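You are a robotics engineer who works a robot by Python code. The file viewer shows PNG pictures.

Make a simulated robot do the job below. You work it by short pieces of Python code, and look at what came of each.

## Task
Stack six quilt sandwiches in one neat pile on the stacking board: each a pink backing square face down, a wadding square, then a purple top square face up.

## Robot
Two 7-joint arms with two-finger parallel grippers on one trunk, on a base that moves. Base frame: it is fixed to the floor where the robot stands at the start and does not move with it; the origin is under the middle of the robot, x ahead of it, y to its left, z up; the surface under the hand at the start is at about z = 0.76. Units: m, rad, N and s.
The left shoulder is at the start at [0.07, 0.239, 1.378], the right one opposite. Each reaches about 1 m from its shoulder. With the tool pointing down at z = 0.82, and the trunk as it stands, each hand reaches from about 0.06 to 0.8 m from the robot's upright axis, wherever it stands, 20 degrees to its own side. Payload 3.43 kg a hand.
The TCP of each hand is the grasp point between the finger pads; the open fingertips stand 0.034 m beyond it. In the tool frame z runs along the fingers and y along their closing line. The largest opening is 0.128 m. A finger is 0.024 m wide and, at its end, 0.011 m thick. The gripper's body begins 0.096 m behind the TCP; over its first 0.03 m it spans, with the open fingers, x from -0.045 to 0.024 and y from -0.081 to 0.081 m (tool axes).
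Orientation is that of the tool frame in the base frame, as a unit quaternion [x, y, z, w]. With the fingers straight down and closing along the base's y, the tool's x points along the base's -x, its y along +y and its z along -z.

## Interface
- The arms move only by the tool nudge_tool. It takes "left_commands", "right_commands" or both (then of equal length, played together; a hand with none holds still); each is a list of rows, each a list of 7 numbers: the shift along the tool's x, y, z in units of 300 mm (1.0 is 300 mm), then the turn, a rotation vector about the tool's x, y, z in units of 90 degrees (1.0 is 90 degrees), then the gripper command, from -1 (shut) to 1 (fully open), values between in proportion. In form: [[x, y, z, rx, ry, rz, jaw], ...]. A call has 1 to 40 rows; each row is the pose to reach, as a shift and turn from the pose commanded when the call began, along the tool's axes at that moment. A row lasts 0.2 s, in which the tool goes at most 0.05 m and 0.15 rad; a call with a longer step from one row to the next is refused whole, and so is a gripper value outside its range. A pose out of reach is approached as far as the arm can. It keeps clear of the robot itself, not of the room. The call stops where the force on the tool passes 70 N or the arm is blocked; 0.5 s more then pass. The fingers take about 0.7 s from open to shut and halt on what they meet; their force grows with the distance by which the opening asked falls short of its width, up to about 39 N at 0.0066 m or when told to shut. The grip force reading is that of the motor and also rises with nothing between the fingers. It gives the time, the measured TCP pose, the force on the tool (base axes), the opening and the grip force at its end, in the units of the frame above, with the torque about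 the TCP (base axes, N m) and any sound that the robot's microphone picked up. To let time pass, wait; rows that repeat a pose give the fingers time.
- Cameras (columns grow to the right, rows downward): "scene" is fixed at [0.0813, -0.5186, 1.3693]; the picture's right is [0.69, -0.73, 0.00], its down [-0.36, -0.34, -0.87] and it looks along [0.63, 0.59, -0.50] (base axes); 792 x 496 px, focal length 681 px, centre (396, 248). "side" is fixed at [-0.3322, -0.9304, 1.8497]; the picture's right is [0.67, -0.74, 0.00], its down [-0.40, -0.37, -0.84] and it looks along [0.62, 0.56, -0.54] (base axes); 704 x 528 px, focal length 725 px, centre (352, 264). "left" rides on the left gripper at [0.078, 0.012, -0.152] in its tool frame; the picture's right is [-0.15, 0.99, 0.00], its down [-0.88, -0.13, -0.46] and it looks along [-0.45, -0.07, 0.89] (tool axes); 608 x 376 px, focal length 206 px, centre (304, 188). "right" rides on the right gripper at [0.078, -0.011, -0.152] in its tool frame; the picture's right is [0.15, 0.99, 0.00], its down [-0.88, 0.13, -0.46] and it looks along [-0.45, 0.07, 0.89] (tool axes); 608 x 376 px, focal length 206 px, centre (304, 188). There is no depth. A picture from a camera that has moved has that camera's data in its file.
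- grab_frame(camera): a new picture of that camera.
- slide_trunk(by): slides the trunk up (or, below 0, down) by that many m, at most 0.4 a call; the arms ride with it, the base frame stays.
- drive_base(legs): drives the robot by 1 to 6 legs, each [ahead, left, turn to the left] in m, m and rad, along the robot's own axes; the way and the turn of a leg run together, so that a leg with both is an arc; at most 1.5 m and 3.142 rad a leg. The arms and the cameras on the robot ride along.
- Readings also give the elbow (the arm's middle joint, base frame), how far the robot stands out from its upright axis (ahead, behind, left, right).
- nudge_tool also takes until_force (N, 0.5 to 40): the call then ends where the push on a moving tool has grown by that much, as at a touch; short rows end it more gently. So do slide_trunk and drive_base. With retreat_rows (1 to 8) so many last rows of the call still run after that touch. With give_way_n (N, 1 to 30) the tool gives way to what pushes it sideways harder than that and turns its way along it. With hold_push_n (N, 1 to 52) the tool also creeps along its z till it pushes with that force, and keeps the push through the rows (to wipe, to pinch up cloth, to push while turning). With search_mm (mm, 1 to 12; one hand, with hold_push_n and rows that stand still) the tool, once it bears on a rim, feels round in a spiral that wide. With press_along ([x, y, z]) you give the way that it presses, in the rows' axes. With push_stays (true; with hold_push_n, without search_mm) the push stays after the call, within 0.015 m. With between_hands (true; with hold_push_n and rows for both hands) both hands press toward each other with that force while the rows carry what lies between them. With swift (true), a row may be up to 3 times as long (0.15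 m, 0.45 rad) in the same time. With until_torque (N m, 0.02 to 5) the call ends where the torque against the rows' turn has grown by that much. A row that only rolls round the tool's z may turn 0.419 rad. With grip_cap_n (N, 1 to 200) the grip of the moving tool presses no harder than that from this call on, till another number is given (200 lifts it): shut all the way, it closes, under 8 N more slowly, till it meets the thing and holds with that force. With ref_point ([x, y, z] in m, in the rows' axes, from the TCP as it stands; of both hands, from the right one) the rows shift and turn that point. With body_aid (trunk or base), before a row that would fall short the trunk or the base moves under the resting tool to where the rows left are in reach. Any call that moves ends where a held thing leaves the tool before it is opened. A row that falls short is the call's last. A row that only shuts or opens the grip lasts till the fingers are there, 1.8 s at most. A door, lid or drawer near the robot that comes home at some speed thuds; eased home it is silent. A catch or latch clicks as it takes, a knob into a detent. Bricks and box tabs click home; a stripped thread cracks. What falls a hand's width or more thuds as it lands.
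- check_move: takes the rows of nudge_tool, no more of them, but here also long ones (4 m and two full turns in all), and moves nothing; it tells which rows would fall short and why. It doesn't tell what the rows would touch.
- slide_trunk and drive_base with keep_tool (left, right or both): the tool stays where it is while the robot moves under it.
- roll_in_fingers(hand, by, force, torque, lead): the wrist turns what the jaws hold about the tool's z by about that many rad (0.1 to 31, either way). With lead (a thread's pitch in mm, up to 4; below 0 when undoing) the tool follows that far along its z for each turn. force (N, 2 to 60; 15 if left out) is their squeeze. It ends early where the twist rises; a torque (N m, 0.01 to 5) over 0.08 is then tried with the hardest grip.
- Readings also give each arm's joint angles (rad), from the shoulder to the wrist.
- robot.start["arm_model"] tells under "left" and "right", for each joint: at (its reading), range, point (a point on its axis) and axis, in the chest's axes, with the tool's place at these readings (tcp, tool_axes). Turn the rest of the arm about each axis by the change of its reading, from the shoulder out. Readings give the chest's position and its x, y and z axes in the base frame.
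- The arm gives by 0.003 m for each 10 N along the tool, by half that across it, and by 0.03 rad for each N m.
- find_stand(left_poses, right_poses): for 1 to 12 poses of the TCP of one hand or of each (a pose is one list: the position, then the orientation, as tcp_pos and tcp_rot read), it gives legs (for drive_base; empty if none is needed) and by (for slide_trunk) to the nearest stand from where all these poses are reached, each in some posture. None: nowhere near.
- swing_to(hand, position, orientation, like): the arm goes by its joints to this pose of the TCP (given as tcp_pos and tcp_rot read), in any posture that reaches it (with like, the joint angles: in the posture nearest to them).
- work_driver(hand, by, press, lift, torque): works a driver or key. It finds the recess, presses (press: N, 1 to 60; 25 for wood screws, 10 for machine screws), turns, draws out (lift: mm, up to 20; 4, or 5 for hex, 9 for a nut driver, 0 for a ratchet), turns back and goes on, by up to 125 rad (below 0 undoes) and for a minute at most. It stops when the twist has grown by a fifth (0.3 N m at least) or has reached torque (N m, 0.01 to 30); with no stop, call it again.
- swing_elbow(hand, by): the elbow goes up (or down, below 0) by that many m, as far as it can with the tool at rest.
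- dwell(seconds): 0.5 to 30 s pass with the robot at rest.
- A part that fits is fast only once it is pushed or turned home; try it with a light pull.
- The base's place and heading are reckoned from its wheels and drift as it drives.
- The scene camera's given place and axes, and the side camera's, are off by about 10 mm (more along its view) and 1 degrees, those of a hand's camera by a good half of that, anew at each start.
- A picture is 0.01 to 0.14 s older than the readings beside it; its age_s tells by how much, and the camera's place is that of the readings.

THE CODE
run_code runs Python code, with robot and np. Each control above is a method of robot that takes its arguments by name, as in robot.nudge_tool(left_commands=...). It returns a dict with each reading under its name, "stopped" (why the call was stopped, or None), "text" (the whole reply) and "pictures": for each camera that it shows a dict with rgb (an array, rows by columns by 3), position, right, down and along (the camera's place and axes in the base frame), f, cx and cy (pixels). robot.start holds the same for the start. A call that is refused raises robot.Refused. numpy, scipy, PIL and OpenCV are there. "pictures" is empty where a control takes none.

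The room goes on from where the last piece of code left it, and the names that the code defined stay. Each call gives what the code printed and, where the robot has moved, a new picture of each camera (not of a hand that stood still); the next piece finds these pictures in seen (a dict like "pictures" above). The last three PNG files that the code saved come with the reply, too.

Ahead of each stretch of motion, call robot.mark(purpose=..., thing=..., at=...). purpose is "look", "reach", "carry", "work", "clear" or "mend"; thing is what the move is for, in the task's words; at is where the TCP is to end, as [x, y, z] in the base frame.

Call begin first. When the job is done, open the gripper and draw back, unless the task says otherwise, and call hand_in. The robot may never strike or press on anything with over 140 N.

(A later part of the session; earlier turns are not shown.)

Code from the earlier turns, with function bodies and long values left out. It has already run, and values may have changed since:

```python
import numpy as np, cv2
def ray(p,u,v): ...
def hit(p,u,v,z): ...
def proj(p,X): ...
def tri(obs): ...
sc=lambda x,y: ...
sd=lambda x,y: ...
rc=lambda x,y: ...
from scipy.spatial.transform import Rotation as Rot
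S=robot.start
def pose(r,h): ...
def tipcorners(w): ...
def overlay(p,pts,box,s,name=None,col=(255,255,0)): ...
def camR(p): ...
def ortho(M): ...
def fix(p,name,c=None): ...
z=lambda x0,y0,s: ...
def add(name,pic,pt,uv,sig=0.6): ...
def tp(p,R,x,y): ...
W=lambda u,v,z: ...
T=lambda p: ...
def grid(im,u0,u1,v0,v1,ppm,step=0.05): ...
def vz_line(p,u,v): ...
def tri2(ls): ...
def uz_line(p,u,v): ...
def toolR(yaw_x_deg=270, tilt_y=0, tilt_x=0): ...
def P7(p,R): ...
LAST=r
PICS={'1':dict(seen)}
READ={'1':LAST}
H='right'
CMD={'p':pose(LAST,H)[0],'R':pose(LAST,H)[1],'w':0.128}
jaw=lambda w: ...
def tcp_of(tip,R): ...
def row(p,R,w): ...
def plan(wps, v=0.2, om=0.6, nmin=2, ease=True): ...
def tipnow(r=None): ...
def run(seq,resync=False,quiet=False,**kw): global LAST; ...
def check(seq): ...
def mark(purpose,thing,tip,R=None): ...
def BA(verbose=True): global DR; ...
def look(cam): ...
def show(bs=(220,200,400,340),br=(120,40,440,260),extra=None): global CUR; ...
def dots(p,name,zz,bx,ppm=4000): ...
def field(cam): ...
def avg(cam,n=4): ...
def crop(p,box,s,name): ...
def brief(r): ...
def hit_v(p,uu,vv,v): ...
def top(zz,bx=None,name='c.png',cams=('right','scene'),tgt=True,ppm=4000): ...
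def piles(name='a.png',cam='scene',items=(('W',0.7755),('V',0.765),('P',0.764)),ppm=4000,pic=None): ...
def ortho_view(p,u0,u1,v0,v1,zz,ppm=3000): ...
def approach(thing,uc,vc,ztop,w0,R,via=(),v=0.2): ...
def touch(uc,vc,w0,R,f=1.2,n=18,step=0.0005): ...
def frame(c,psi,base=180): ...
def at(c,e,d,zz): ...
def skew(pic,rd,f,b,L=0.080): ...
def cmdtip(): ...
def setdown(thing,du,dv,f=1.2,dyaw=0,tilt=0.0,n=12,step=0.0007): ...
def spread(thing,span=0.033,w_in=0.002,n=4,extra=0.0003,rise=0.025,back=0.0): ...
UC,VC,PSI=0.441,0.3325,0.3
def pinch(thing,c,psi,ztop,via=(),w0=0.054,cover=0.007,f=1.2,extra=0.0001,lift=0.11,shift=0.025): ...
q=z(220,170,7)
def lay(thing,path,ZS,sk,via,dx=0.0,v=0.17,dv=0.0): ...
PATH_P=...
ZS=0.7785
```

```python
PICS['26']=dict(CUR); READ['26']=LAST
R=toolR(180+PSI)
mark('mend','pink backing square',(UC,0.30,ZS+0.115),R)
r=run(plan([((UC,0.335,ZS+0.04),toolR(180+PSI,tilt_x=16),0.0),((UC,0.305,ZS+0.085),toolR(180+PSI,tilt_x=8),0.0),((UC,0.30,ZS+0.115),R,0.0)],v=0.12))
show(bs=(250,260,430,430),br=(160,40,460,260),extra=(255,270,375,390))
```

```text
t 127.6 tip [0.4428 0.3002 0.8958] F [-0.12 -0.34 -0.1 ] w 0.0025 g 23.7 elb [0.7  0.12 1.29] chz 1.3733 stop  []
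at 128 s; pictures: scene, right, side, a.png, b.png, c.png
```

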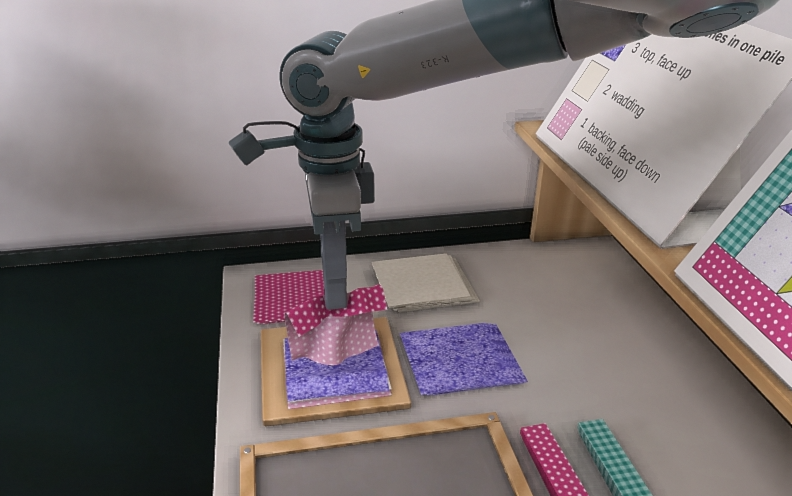

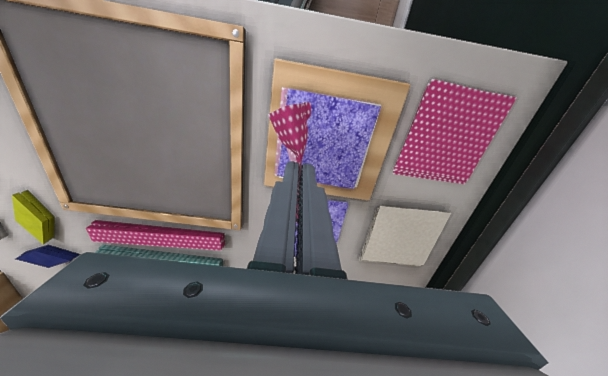

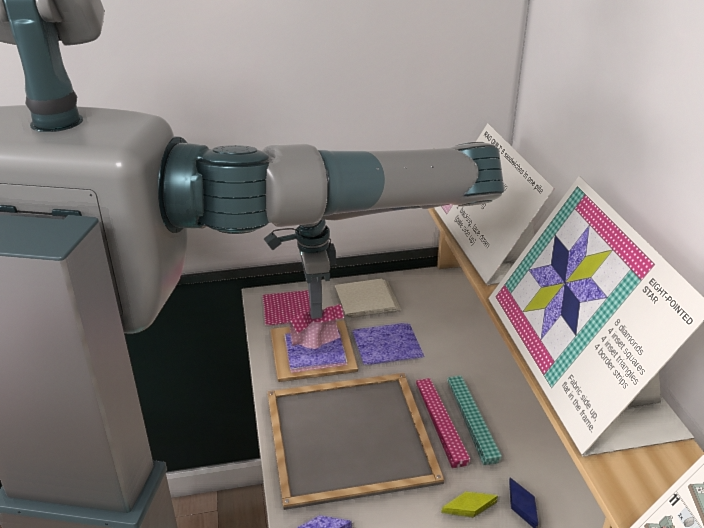

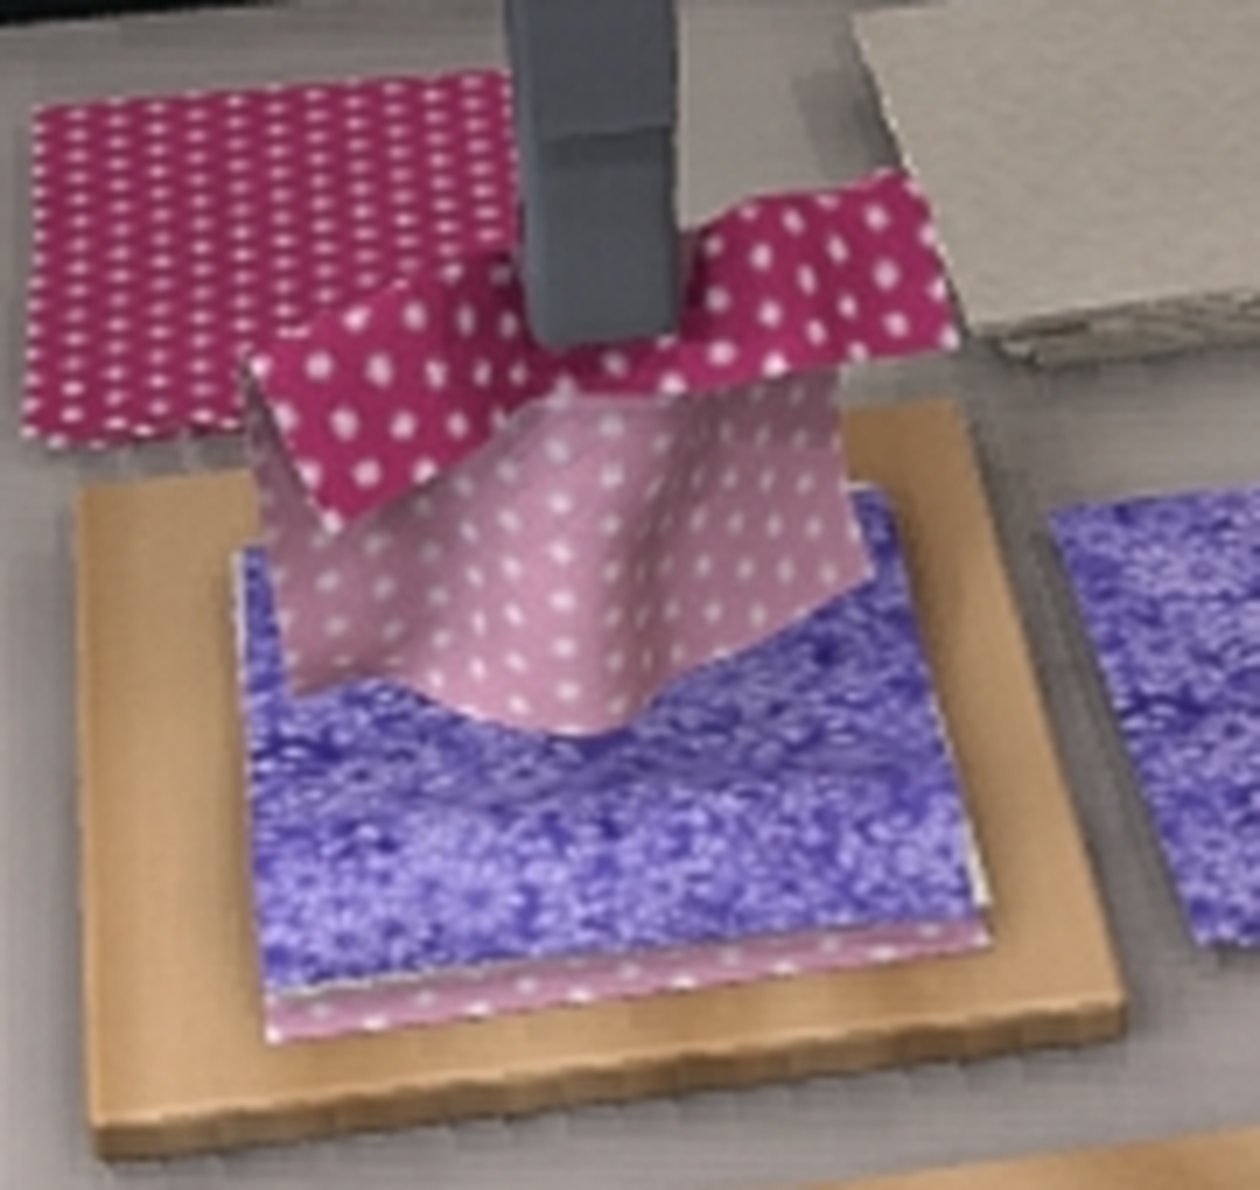

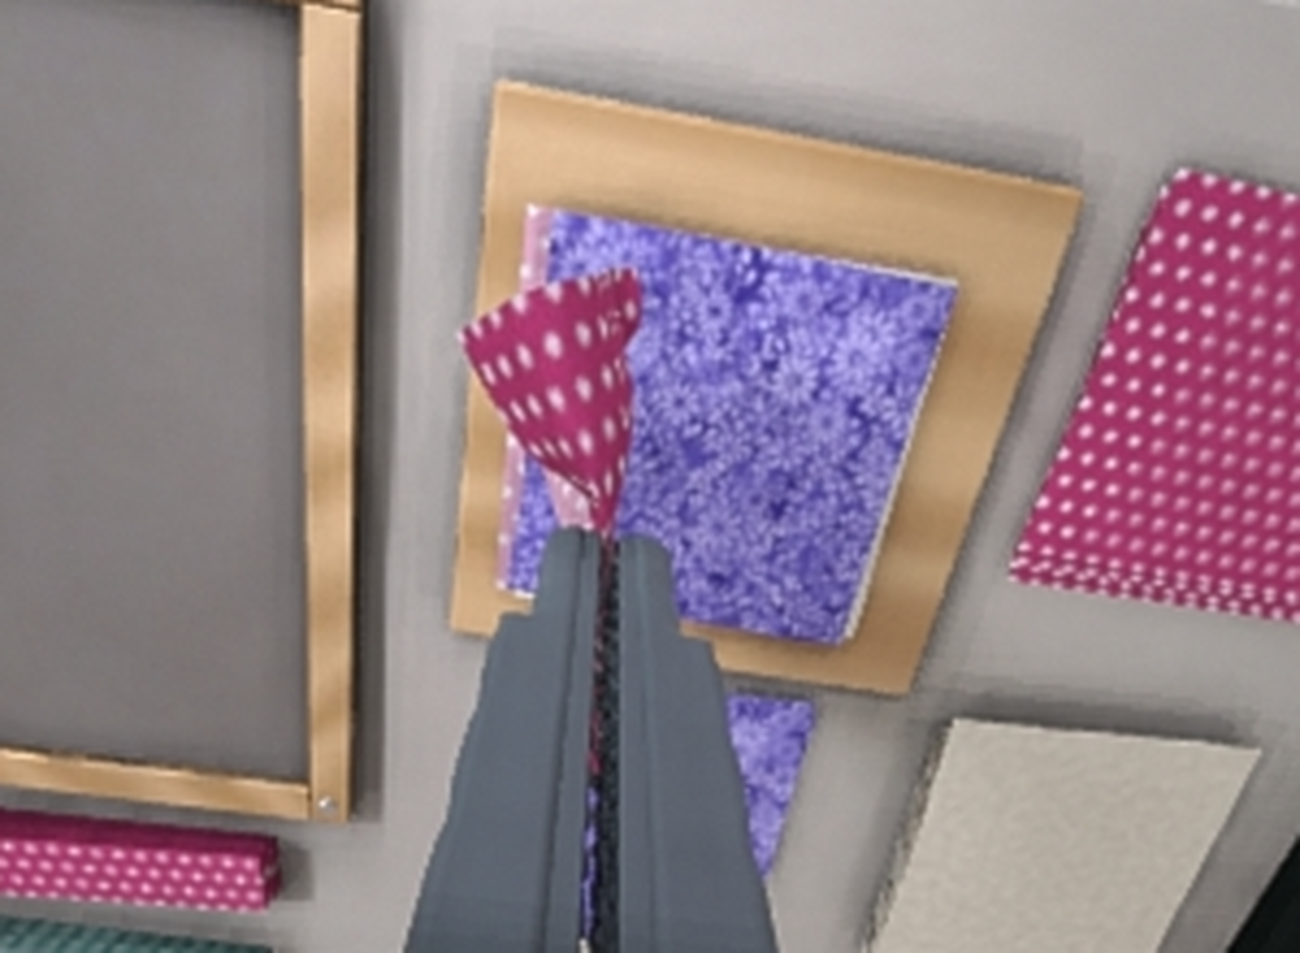

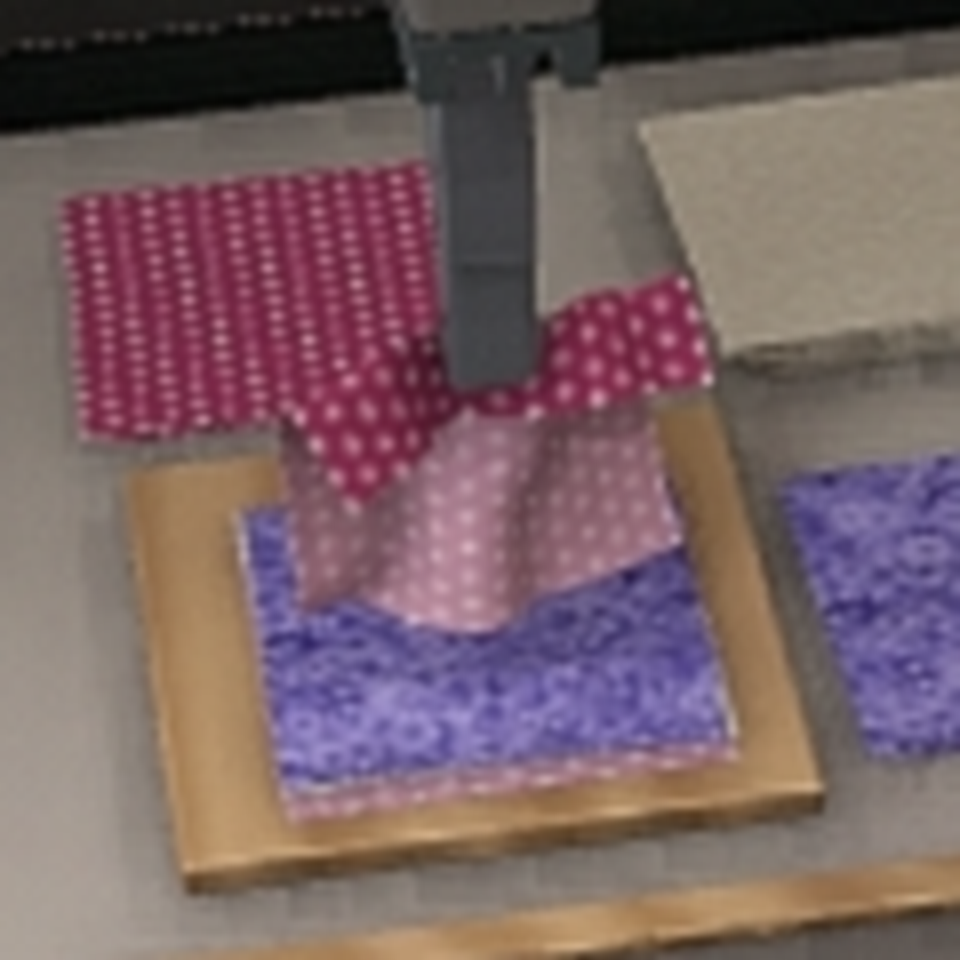

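```python
PICS['27']=dict(CUR); READ['27']=LAST
def fk(r,h='right'):
    m=S['arm_model'][h]; q=r[h+'_joint angles']; pts=[np.array(p) for p in m['point']]+[np.array(m['tcp'])]; ax=[np.array(a) for a in m['axis']]
    for i in range(7):
        Rq=Rot.from_rotvec(ax[i]/np.linalg.norm(ax[i])*(q[i]-m['at'][i])).as_matrix()
        for j in range(i+1,8): pts[j]=pts[i]+Rq@(pts[j]-pts[i])
        for j in range(i+1,7): ax[j]=Rq@ax[j]
    A=np.array(r['chest axes']); return np.array([T(np.array(r['chest position'])+p@A) for p in pts])
R=toolR(180+PSI,tilt_x=62)
seq=plan([((UC,VC-0.068,ZS+0.098),R,0.0)],v=0.12,om=0.6)
print(check(seq))
mark('mend','pink backing square',(UC,VC-0.068,ZS+0.098),R)
if 'every row' in check(seq):
    r=run(seq); print(fk(r).round(3)[3:],r['right_joint angles'])
    show(bs=(250,260,430,430),br=(120,40,420,260),extra=(255,270,375,390))
```

```text
every row is in reach
t 131.3 tip [0.4423 0.2638 0.8756] F [-0.52  0.36  0.  ] w 0.0025 g 23.2 elb [0.57 0.27 1.22] chz 1.3762 stop  []
[[0.577 0.275 1.219]
 [0.552 0.357 1.147]
 [0.44  0.498 1.006]
 [0.441 0.45  0.98 ]
 [0.441 0.291 0.894]] [1.197, 0.473, -2.018, 1.321, -1.201, 1.827, -1.035]
at 131 s; pictures: scene, right, side, a.png, b.png, c.png
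```

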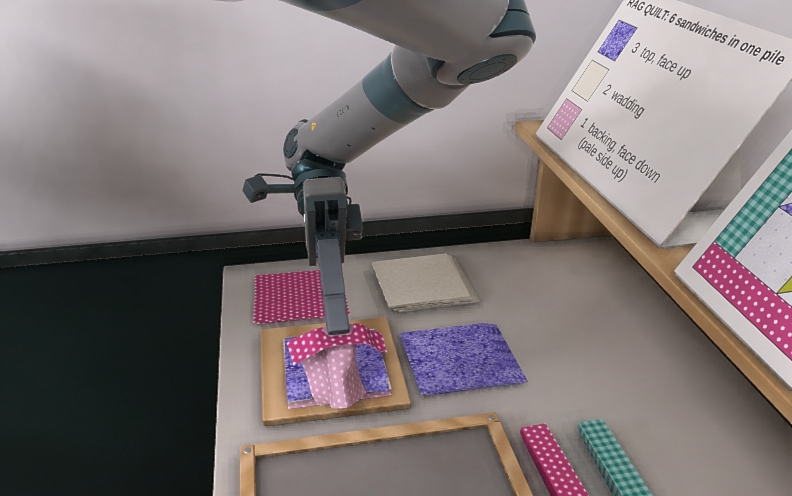

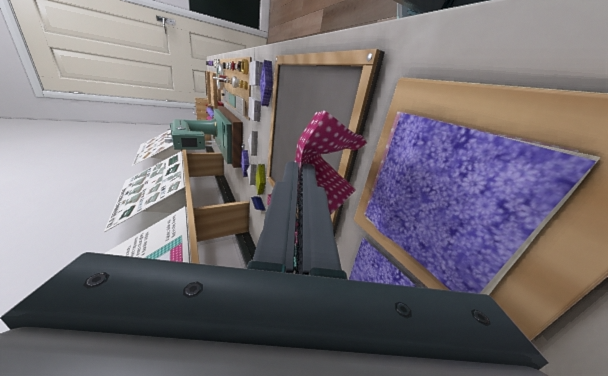

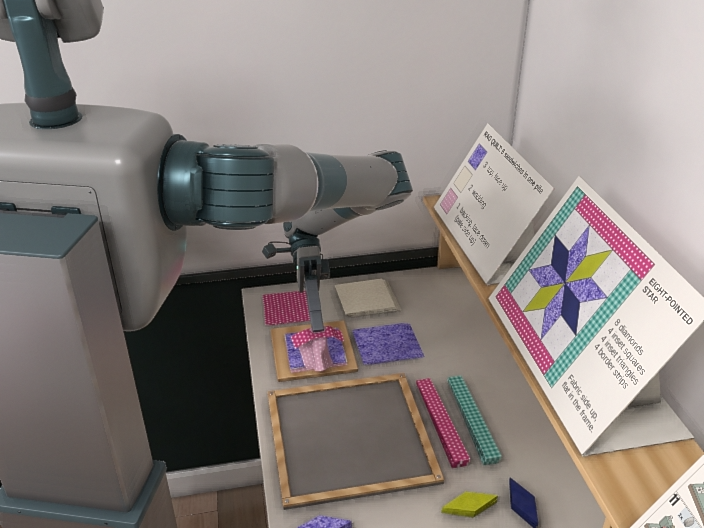

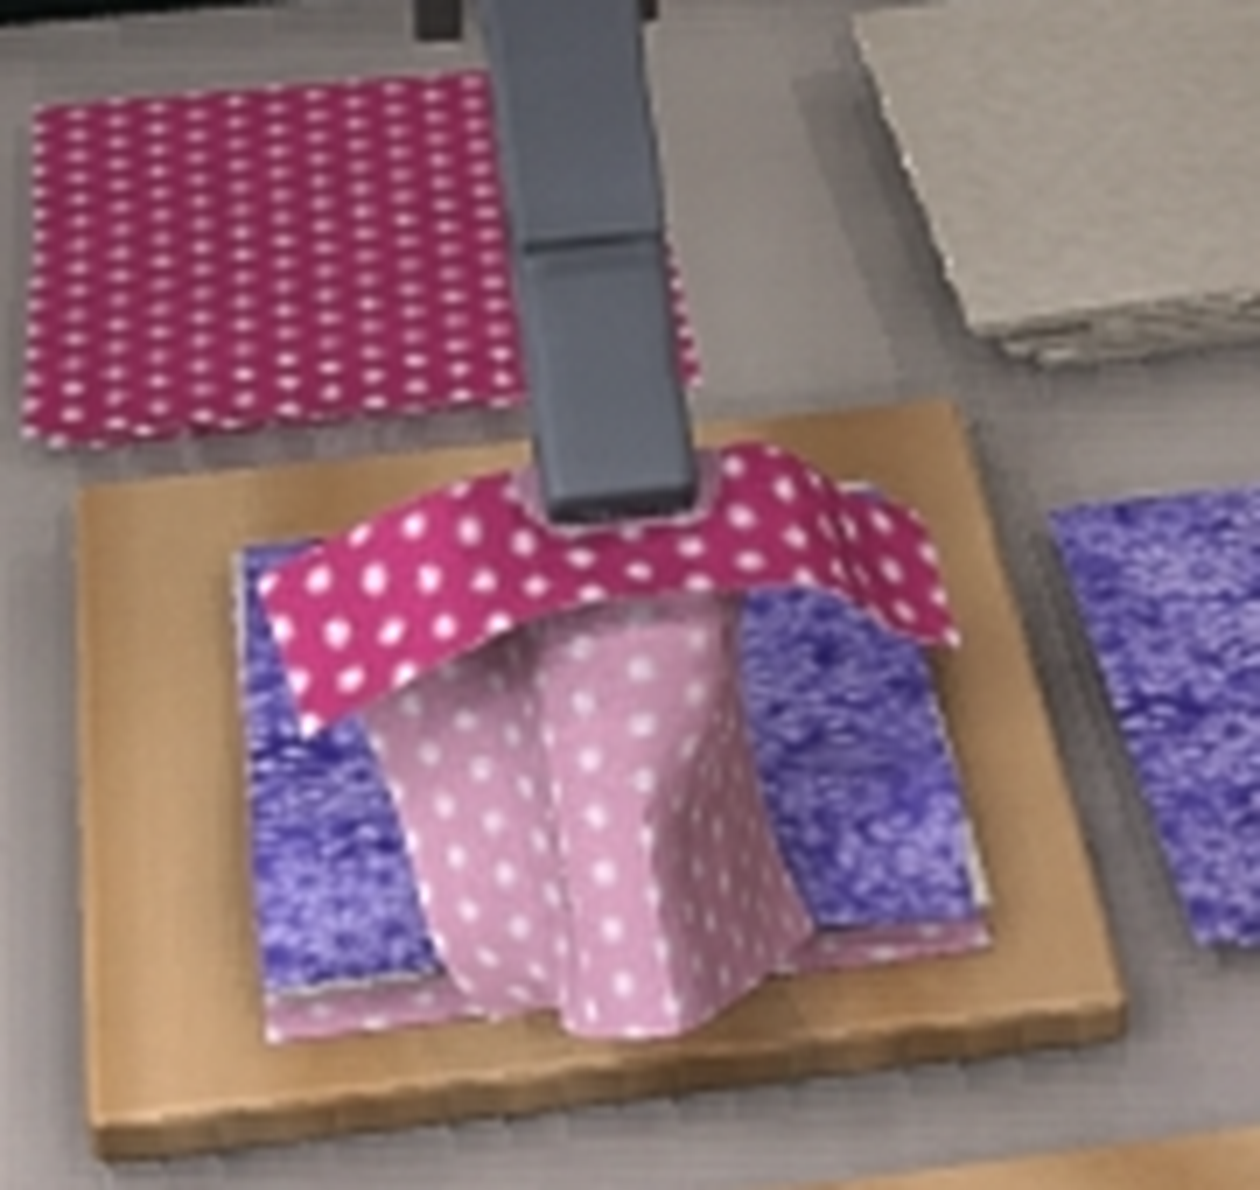

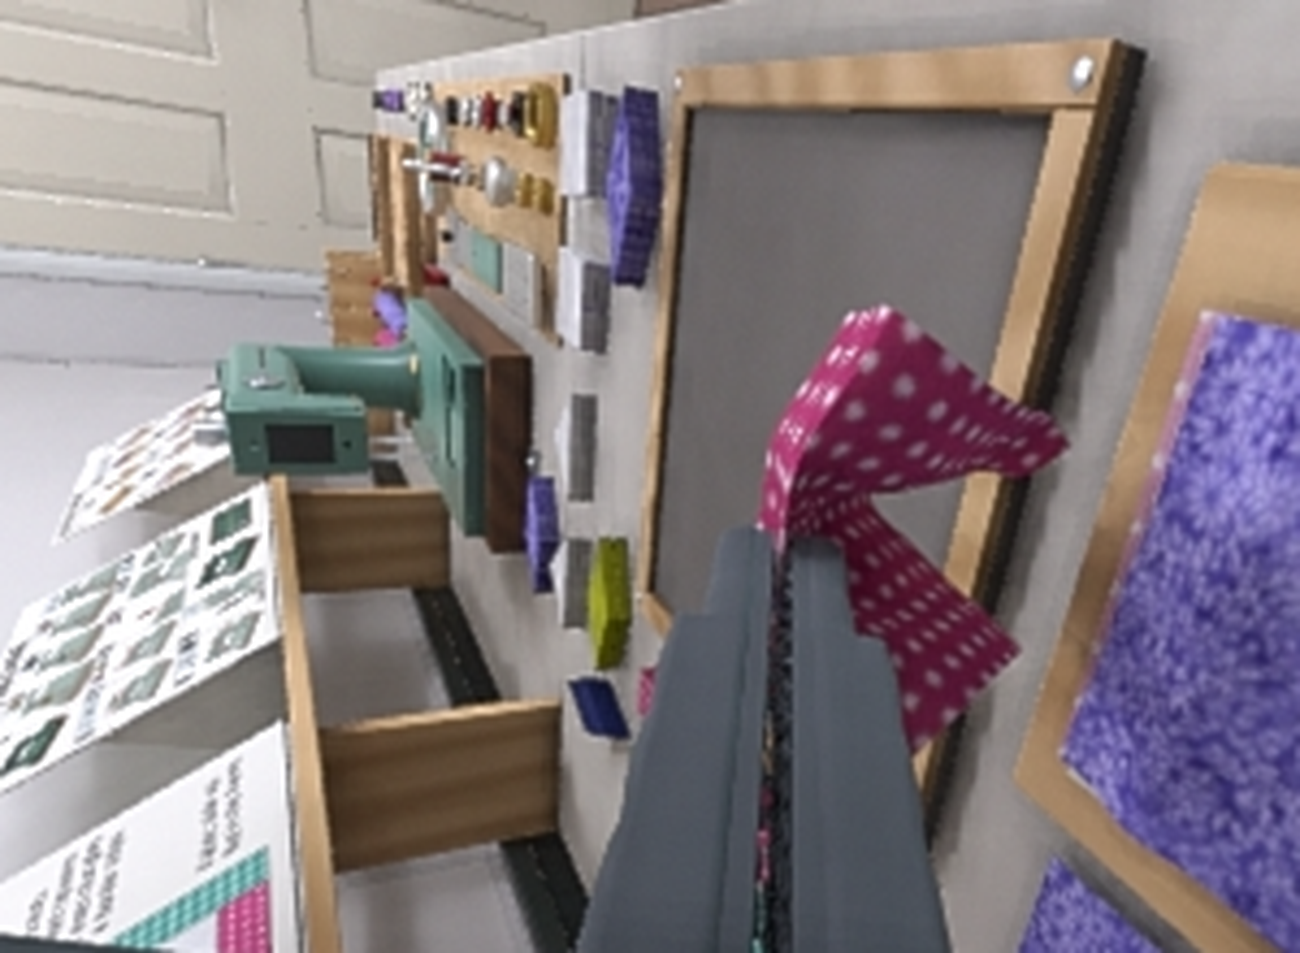

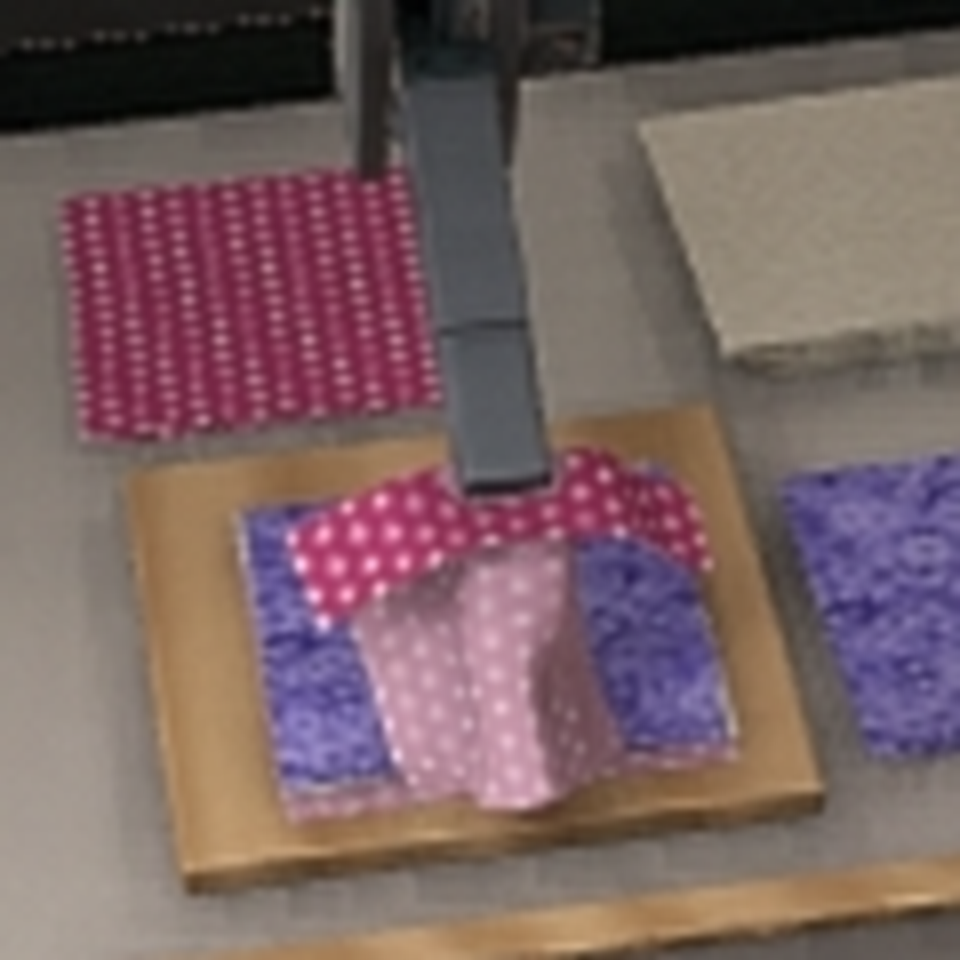

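```python
PICS['28']=dict(CUR); READ['28']=LAST
R=toolR(180+PSI,tilt_x=-35)
seq=plan([((UC,0.29,ZS+0.115),toolR(180+PSI,tilt_x=15),0.0),((UC,0.33,ZS+0.11),R,0.0)],v=0.12,om=0.62)
txt=check(seq); print(txt)
mark('mend','pink backing square',(UC,0.33,ZS+0.11),R)
if 'every row' in txt:
    r=run(seq); print(fk(r).round(3)[3:],r['right_joint angles'])
    show(bs=(250,260,430,430),br=(160,40,460,260),extra=(255,270,375,390))
```

```text
every row is in reach
t 136.1 tip [0.4418 0.3293 0.8876] F [-0.42  0.06 -0.3 ] w 0.0025 g 23.2 elb [ 0.64 -0.1   1.13] chz 1.3753 stop  []
[[ 0.644 -0.102  1.134]
 [ 0.59  -0.006  1.11 ]
 [ 0.442  0.168  1.111]
 [ 0.442  0.2    1.066]
 [ 0.443  0.305  0.918]] [0.03, 1.021, -0.738, 2.389, -2.864, 1.121, -0.77]
at 136 s; pictures: scene, right, side, a.png, b.png, c.png
```

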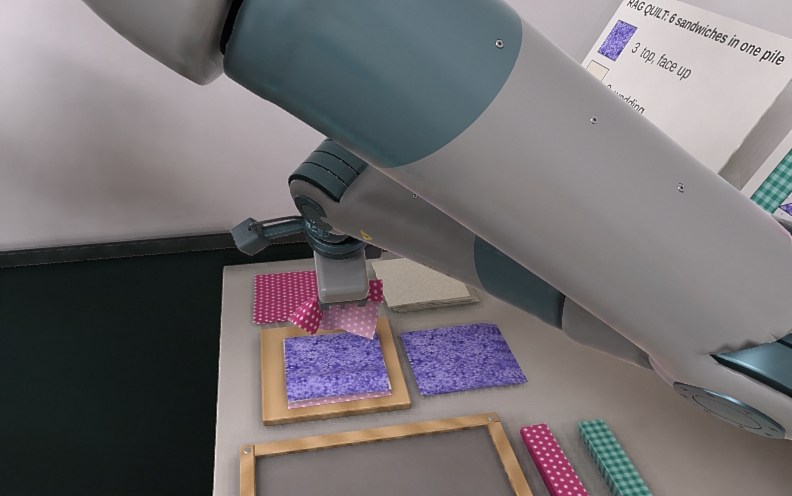

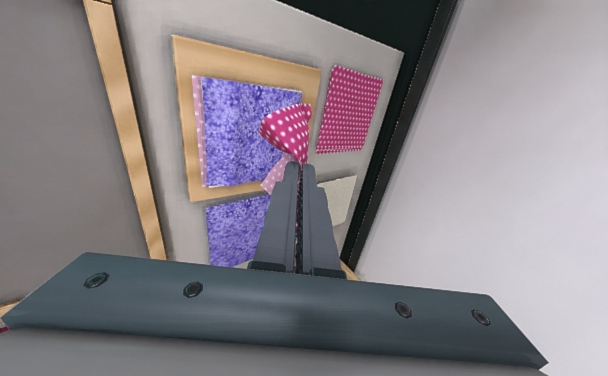

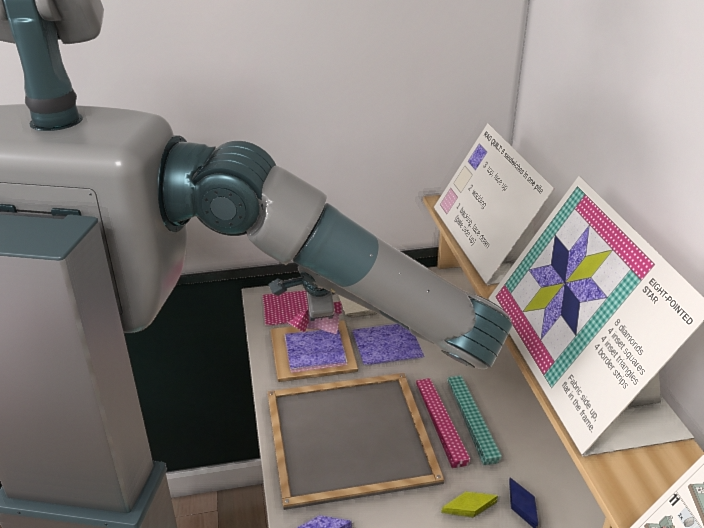

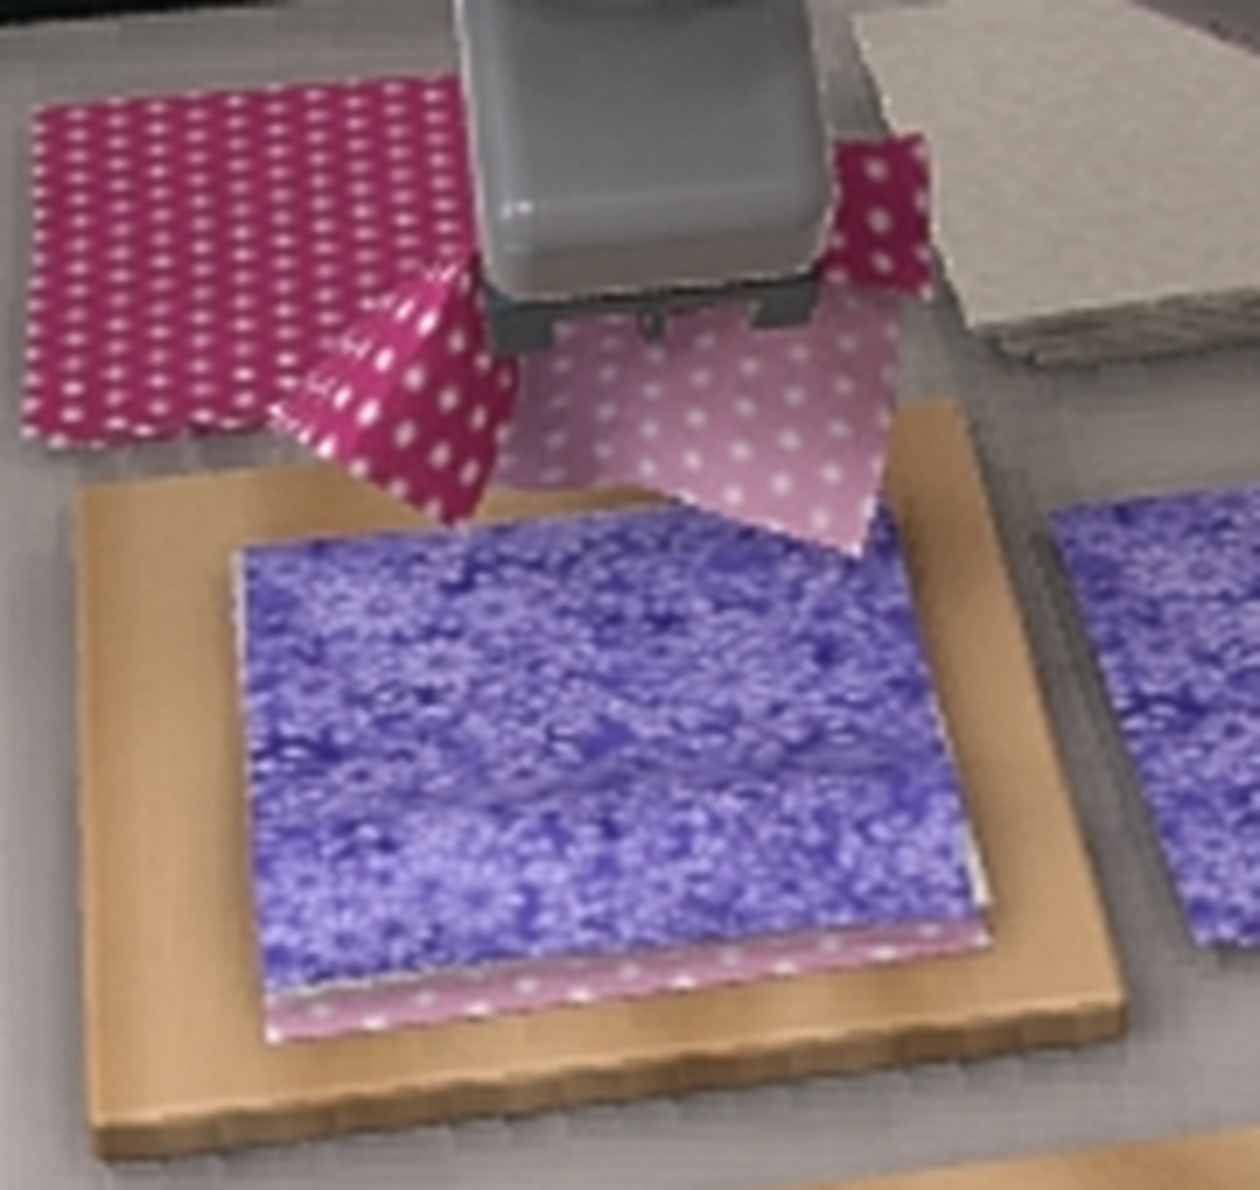

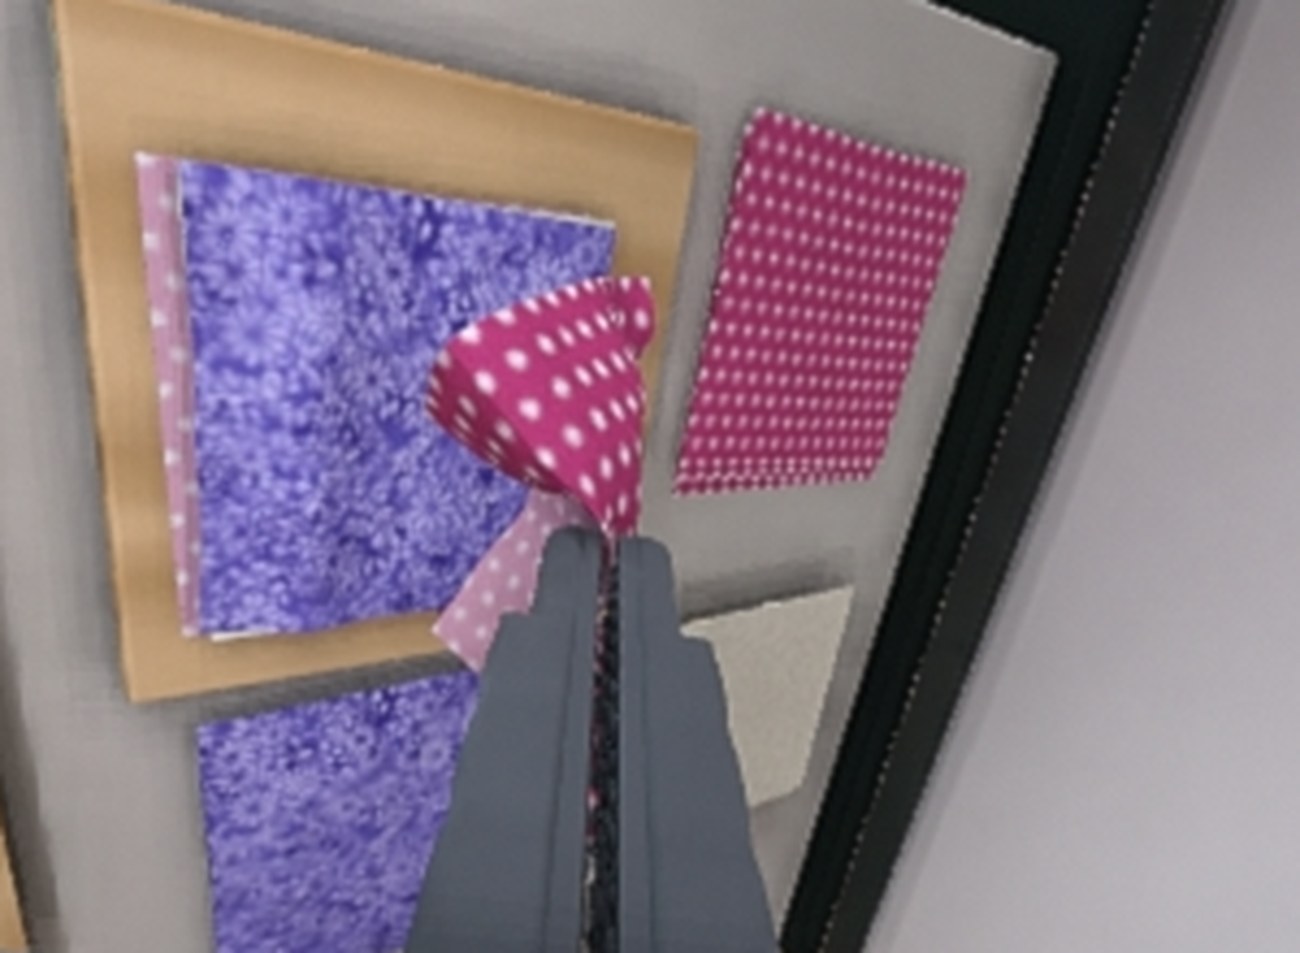

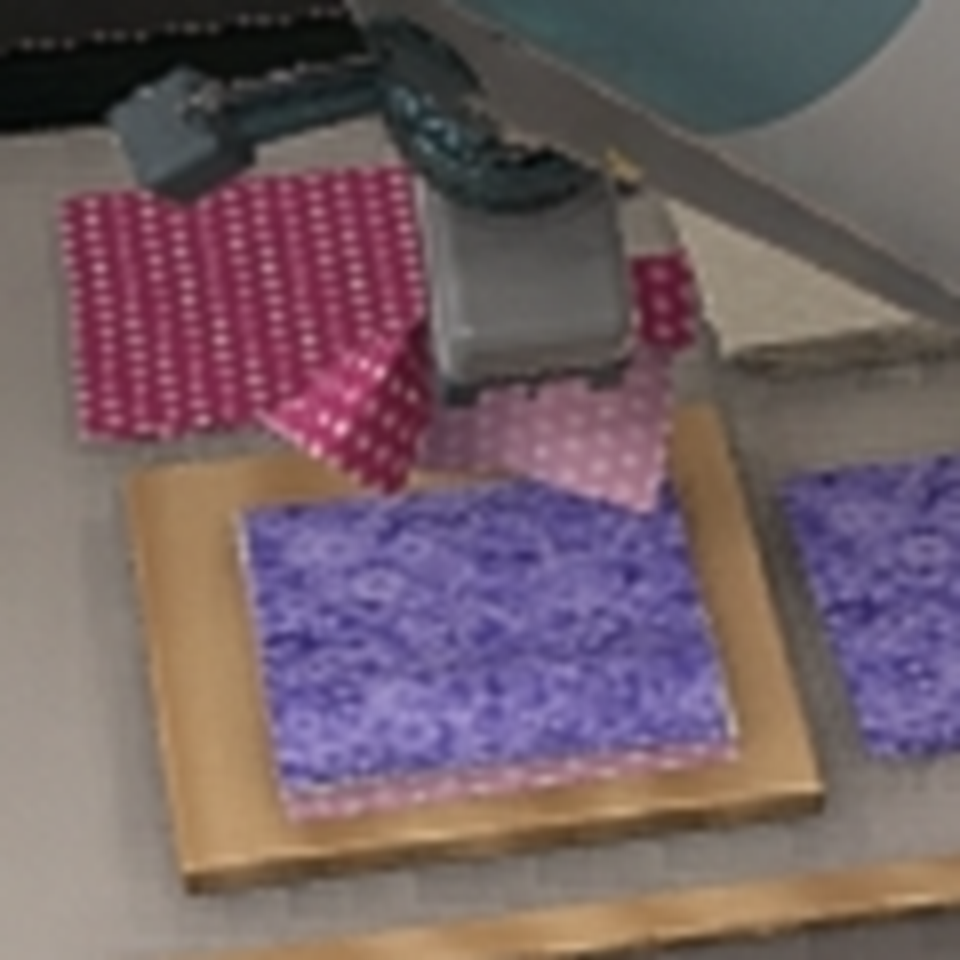

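```python
PICS['29']=dict(CUR); READ['29']=LAST
R=toolR(180+PSI,tilt_x=0)
t=(UC,VC-0.058,ZS+0.102)
seq=plan([(t,R,0.0)],v=0.12,om=0.6)
txt=check(seq); print(txt)
mark('mend','pink backing square',t,R)
if 'every row' in txt:
    r=run(seq); print(fk(r).round(3)[3:],r['right_joint angles'])
    show(bs=(250,270,430,440),br=(160,40,460,260),extra=(255,270,375,390))
```

```text
every row is in reach
t 138.1 tip [0.4424 0.2729 0.8807] F [-0.02 -0.64  0.5 ] w 0.0025 g 23.4 elb [ 0.64 -0.    1.12] chz 1.3753 stop  []
[[ 6.440e-01 -1.000e-03  1.119e+00]
 [ 5.910e-01  9.800e-02  1.117e+00]
 [ 4.430e-01  2.680e-01  1.153e+00]
 [ 4.430e-01  2.680e-01  1.098e+00]
 [ 4.430e-01  2.690e-01  9.170e-01]] [0.379, 0.902, -0.827, 2.283, -2.258, 1.73, -0.853]
at 138 s; pictures: scene, right, side, a.png, b.png, c.png
```

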